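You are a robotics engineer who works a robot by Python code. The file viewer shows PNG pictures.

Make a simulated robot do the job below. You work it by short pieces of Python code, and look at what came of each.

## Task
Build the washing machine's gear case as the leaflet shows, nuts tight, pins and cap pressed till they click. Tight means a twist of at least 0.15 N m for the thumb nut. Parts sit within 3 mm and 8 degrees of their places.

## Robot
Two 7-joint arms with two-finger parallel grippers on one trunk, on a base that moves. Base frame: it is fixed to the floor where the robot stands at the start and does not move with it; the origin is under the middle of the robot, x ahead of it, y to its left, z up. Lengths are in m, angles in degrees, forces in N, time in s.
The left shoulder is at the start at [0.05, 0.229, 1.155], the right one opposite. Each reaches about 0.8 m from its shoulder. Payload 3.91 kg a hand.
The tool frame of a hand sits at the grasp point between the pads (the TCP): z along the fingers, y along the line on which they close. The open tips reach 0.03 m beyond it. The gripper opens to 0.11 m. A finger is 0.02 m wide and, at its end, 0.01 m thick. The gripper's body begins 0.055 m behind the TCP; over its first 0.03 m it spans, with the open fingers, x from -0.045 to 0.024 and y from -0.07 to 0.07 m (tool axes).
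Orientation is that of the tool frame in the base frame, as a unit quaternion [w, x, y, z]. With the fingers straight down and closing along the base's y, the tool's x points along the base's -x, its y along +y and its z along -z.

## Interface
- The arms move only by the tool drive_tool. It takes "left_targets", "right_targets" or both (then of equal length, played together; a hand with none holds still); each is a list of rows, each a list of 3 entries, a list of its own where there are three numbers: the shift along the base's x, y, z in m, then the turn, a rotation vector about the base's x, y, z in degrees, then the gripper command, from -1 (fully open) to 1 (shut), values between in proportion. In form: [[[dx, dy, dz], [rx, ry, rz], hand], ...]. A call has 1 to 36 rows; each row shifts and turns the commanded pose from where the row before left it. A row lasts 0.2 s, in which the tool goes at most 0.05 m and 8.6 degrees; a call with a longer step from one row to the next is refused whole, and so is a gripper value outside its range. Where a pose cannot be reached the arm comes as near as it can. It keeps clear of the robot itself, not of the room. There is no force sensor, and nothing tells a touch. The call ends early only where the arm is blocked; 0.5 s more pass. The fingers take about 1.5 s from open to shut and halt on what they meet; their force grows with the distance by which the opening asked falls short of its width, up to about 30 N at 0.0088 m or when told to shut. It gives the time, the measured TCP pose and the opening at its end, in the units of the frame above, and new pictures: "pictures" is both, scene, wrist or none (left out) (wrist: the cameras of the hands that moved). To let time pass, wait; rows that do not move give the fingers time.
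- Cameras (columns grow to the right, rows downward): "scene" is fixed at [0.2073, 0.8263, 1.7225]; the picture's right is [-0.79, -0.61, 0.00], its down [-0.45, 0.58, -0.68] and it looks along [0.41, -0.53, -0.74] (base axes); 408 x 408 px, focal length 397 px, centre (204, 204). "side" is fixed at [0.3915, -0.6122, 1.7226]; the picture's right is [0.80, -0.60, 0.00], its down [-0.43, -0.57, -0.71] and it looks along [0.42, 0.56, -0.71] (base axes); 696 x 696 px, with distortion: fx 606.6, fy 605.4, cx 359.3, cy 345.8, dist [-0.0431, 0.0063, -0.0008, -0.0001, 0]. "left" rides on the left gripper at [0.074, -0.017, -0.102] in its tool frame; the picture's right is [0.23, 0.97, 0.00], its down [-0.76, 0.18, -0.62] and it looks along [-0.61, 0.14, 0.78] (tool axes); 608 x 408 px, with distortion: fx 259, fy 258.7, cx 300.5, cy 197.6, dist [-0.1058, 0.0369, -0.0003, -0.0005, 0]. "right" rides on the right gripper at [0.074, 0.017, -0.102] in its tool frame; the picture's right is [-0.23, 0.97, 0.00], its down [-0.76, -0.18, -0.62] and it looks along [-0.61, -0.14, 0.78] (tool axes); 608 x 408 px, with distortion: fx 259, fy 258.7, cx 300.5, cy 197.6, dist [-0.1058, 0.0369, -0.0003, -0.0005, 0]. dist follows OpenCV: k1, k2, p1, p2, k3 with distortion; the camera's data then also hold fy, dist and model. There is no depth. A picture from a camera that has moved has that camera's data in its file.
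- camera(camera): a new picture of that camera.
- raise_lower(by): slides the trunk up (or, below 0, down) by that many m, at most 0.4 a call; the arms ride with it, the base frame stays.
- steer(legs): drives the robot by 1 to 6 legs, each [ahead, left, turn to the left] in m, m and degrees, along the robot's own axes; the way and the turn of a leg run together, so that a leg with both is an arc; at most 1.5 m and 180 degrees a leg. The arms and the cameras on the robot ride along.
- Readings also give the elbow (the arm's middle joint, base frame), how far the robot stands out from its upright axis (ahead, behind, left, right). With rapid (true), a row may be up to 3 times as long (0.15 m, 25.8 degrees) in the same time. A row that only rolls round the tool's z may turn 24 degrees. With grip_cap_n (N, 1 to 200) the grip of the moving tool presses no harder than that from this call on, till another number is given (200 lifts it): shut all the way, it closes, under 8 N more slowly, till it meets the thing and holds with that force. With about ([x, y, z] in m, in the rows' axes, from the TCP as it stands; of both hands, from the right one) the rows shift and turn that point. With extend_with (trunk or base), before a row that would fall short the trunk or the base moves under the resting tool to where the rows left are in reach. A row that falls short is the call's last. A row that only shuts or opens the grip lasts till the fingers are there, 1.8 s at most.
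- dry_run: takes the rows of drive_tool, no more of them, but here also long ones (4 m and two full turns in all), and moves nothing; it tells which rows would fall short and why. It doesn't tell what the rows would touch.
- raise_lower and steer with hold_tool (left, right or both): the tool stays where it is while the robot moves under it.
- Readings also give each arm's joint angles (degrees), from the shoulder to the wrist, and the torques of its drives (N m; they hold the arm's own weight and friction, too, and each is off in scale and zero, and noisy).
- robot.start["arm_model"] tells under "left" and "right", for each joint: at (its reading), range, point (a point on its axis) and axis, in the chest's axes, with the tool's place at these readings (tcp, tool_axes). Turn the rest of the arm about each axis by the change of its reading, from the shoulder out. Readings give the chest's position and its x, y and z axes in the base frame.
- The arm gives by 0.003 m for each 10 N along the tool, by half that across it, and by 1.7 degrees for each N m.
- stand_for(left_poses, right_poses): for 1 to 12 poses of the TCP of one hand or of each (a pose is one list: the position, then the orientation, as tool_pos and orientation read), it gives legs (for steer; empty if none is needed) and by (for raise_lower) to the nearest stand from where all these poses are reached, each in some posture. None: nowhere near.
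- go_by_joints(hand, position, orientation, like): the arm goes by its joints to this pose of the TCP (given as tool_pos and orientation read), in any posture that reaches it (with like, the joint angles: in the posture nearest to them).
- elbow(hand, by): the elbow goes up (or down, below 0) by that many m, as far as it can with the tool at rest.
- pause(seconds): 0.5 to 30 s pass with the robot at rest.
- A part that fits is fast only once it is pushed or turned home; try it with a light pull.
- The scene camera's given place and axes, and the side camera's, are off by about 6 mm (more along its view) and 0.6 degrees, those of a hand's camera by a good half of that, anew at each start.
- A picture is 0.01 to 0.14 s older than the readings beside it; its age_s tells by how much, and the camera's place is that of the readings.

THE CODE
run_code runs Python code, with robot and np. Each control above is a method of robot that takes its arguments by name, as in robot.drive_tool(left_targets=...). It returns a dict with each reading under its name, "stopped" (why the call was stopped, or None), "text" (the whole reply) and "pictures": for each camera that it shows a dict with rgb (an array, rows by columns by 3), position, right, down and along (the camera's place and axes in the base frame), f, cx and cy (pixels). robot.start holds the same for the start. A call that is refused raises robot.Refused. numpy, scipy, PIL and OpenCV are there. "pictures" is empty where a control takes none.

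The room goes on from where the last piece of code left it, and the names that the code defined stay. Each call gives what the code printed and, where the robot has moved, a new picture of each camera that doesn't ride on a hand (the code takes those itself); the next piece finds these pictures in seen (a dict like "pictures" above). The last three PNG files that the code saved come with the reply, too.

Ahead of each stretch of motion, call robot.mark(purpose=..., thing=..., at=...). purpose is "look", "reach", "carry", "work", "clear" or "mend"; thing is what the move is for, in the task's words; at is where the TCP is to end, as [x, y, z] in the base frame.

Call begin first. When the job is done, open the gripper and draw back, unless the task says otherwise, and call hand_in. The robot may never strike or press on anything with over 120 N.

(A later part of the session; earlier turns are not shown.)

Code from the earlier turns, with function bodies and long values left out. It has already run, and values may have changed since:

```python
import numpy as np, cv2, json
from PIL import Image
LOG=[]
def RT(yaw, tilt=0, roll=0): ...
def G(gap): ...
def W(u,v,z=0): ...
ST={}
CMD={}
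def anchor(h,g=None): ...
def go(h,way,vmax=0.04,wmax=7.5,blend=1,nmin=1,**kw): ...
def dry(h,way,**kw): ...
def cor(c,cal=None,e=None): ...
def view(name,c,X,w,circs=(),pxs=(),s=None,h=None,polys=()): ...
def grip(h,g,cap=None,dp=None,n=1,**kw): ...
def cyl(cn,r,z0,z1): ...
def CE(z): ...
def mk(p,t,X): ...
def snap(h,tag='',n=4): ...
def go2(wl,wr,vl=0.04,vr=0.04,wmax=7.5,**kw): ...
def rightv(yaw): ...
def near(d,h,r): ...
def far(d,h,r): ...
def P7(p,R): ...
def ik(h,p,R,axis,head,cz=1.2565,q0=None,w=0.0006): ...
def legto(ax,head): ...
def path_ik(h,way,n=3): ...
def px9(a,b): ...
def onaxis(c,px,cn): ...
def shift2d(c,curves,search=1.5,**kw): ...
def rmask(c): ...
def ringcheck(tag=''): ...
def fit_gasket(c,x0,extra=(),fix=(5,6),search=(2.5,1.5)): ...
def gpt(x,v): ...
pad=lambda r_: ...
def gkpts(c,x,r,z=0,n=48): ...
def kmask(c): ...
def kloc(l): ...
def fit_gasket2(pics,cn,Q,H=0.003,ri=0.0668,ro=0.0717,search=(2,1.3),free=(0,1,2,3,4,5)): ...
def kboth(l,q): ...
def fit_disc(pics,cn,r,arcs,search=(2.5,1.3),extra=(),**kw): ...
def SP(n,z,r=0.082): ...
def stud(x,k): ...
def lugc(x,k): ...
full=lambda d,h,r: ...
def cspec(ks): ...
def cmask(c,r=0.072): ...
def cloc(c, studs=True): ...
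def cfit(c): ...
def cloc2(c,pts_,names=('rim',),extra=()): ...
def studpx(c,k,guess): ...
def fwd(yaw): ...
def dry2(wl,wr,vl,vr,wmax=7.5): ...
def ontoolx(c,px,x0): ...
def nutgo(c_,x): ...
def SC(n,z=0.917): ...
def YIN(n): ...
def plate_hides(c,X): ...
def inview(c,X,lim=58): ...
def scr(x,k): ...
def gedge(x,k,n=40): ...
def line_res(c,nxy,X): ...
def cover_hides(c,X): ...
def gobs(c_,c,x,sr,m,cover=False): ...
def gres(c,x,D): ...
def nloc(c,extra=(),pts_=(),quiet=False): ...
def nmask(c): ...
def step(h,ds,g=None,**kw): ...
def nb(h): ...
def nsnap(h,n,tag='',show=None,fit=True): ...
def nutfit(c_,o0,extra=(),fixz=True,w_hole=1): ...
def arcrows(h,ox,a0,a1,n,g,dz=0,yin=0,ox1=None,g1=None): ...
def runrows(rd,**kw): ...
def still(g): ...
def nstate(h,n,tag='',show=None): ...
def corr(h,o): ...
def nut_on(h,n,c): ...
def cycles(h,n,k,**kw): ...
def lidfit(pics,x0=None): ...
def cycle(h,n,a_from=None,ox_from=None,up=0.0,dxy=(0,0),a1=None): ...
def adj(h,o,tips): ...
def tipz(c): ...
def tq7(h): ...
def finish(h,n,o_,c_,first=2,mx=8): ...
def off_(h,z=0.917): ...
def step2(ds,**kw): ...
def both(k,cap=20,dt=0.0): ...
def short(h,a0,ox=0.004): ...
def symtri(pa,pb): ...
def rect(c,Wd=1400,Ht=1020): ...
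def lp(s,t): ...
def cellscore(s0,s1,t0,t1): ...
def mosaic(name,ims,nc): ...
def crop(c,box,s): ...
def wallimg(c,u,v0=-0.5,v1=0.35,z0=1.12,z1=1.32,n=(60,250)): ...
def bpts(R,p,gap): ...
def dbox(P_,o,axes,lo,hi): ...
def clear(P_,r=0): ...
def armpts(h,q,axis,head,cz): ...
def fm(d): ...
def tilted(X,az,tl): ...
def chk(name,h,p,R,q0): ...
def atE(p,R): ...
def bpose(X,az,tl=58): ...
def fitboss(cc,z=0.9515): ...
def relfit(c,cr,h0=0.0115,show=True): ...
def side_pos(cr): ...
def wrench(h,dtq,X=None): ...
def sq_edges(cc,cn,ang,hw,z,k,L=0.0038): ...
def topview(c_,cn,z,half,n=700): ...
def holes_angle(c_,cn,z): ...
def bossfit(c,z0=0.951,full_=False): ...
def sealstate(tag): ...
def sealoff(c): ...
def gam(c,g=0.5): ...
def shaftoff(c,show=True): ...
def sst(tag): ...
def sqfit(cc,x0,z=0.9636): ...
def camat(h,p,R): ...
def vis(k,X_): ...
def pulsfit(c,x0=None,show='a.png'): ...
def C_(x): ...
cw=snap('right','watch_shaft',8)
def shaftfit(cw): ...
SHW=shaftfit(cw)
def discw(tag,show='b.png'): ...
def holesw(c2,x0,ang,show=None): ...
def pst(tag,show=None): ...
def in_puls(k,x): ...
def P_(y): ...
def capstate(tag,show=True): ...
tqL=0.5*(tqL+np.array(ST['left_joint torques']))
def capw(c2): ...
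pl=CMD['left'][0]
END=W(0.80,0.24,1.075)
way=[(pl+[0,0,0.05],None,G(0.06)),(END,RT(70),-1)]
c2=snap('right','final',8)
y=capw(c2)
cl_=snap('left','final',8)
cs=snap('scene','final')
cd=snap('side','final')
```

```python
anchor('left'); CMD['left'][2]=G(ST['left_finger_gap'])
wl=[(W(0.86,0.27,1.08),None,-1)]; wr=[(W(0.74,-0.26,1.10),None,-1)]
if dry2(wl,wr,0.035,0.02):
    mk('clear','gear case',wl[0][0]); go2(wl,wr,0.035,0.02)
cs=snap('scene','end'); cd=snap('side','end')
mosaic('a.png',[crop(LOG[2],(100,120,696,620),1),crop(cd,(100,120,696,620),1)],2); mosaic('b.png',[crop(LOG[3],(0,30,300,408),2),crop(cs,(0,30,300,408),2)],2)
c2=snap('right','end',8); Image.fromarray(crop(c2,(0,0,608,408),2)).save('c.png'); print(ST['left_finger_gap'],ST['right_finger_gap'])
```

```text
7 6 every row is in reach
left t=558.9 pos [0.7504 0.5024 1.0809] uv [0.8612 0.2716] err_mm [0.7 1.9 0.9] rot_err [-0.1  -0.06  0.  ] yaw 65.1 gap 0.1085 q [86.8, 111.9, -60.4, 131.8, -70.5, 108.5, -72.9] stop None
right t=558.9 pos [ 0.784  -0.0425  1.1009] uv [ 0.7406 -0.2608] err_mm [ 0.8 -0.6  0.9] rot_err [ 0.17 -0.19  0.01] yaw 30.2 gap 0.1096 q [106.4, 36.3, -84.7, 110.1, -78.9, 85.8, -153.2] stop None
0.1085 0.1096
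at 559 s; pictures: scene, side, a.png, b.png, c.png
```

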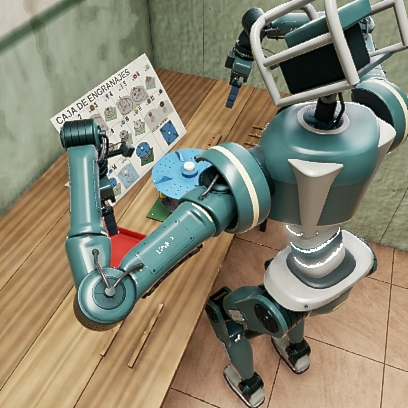

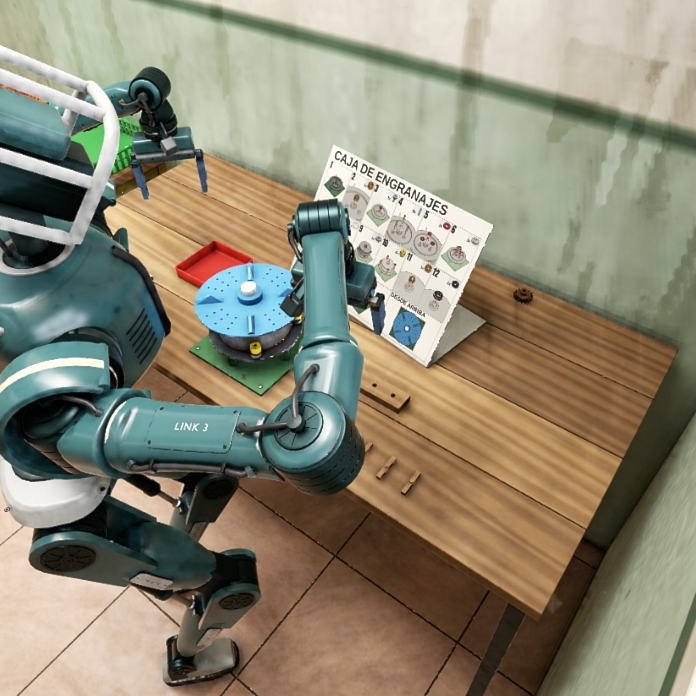

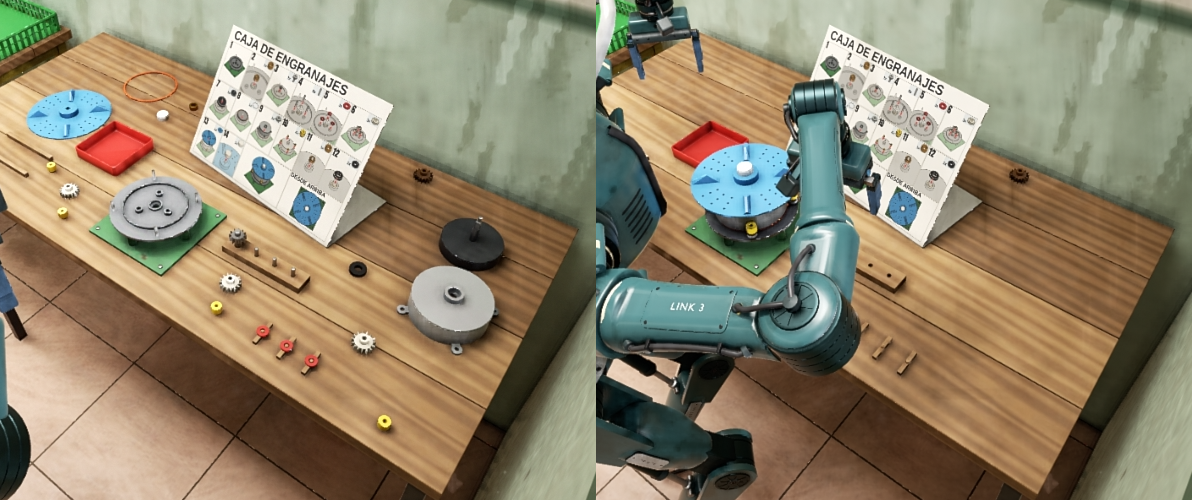

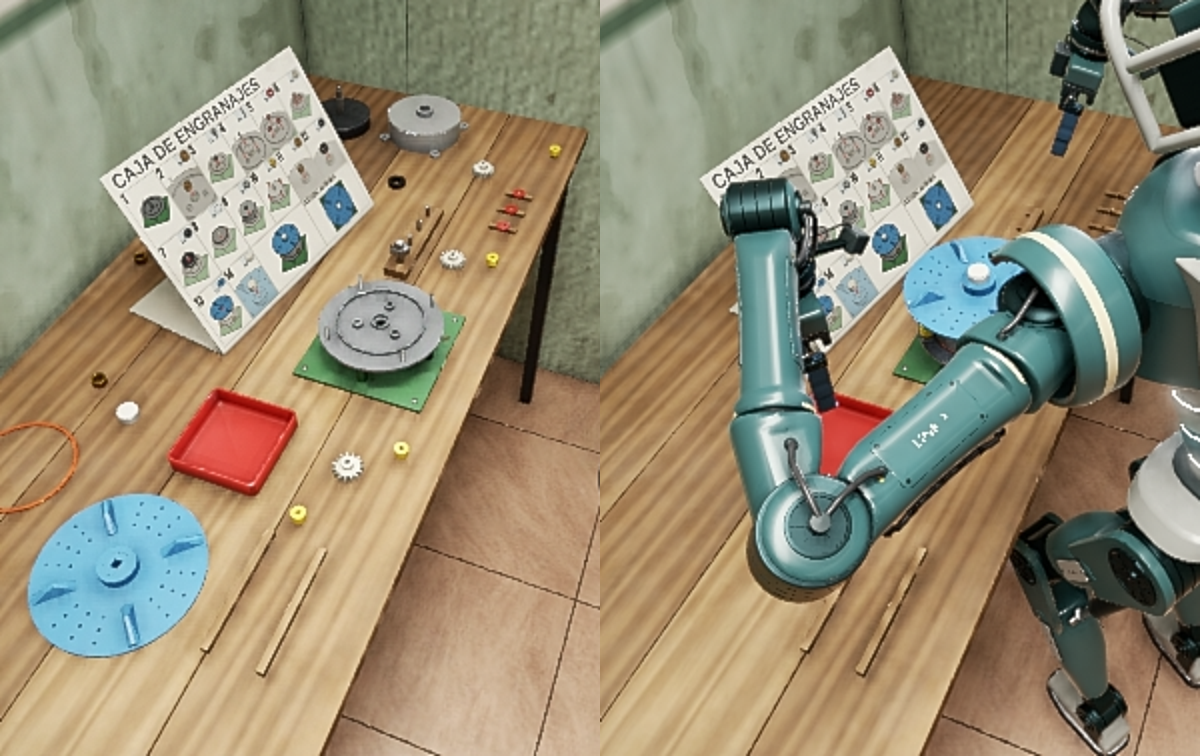

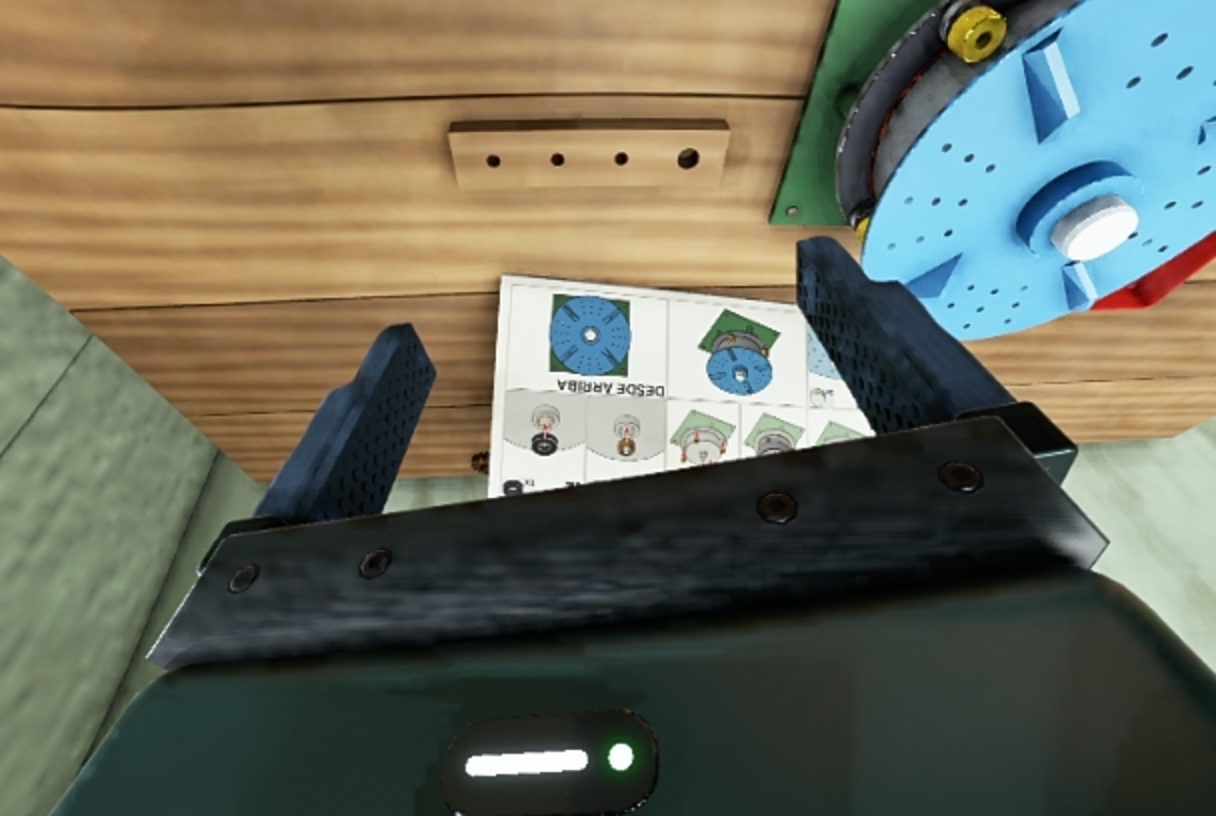

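Request:
hand_in()

```text
Handed in.
```

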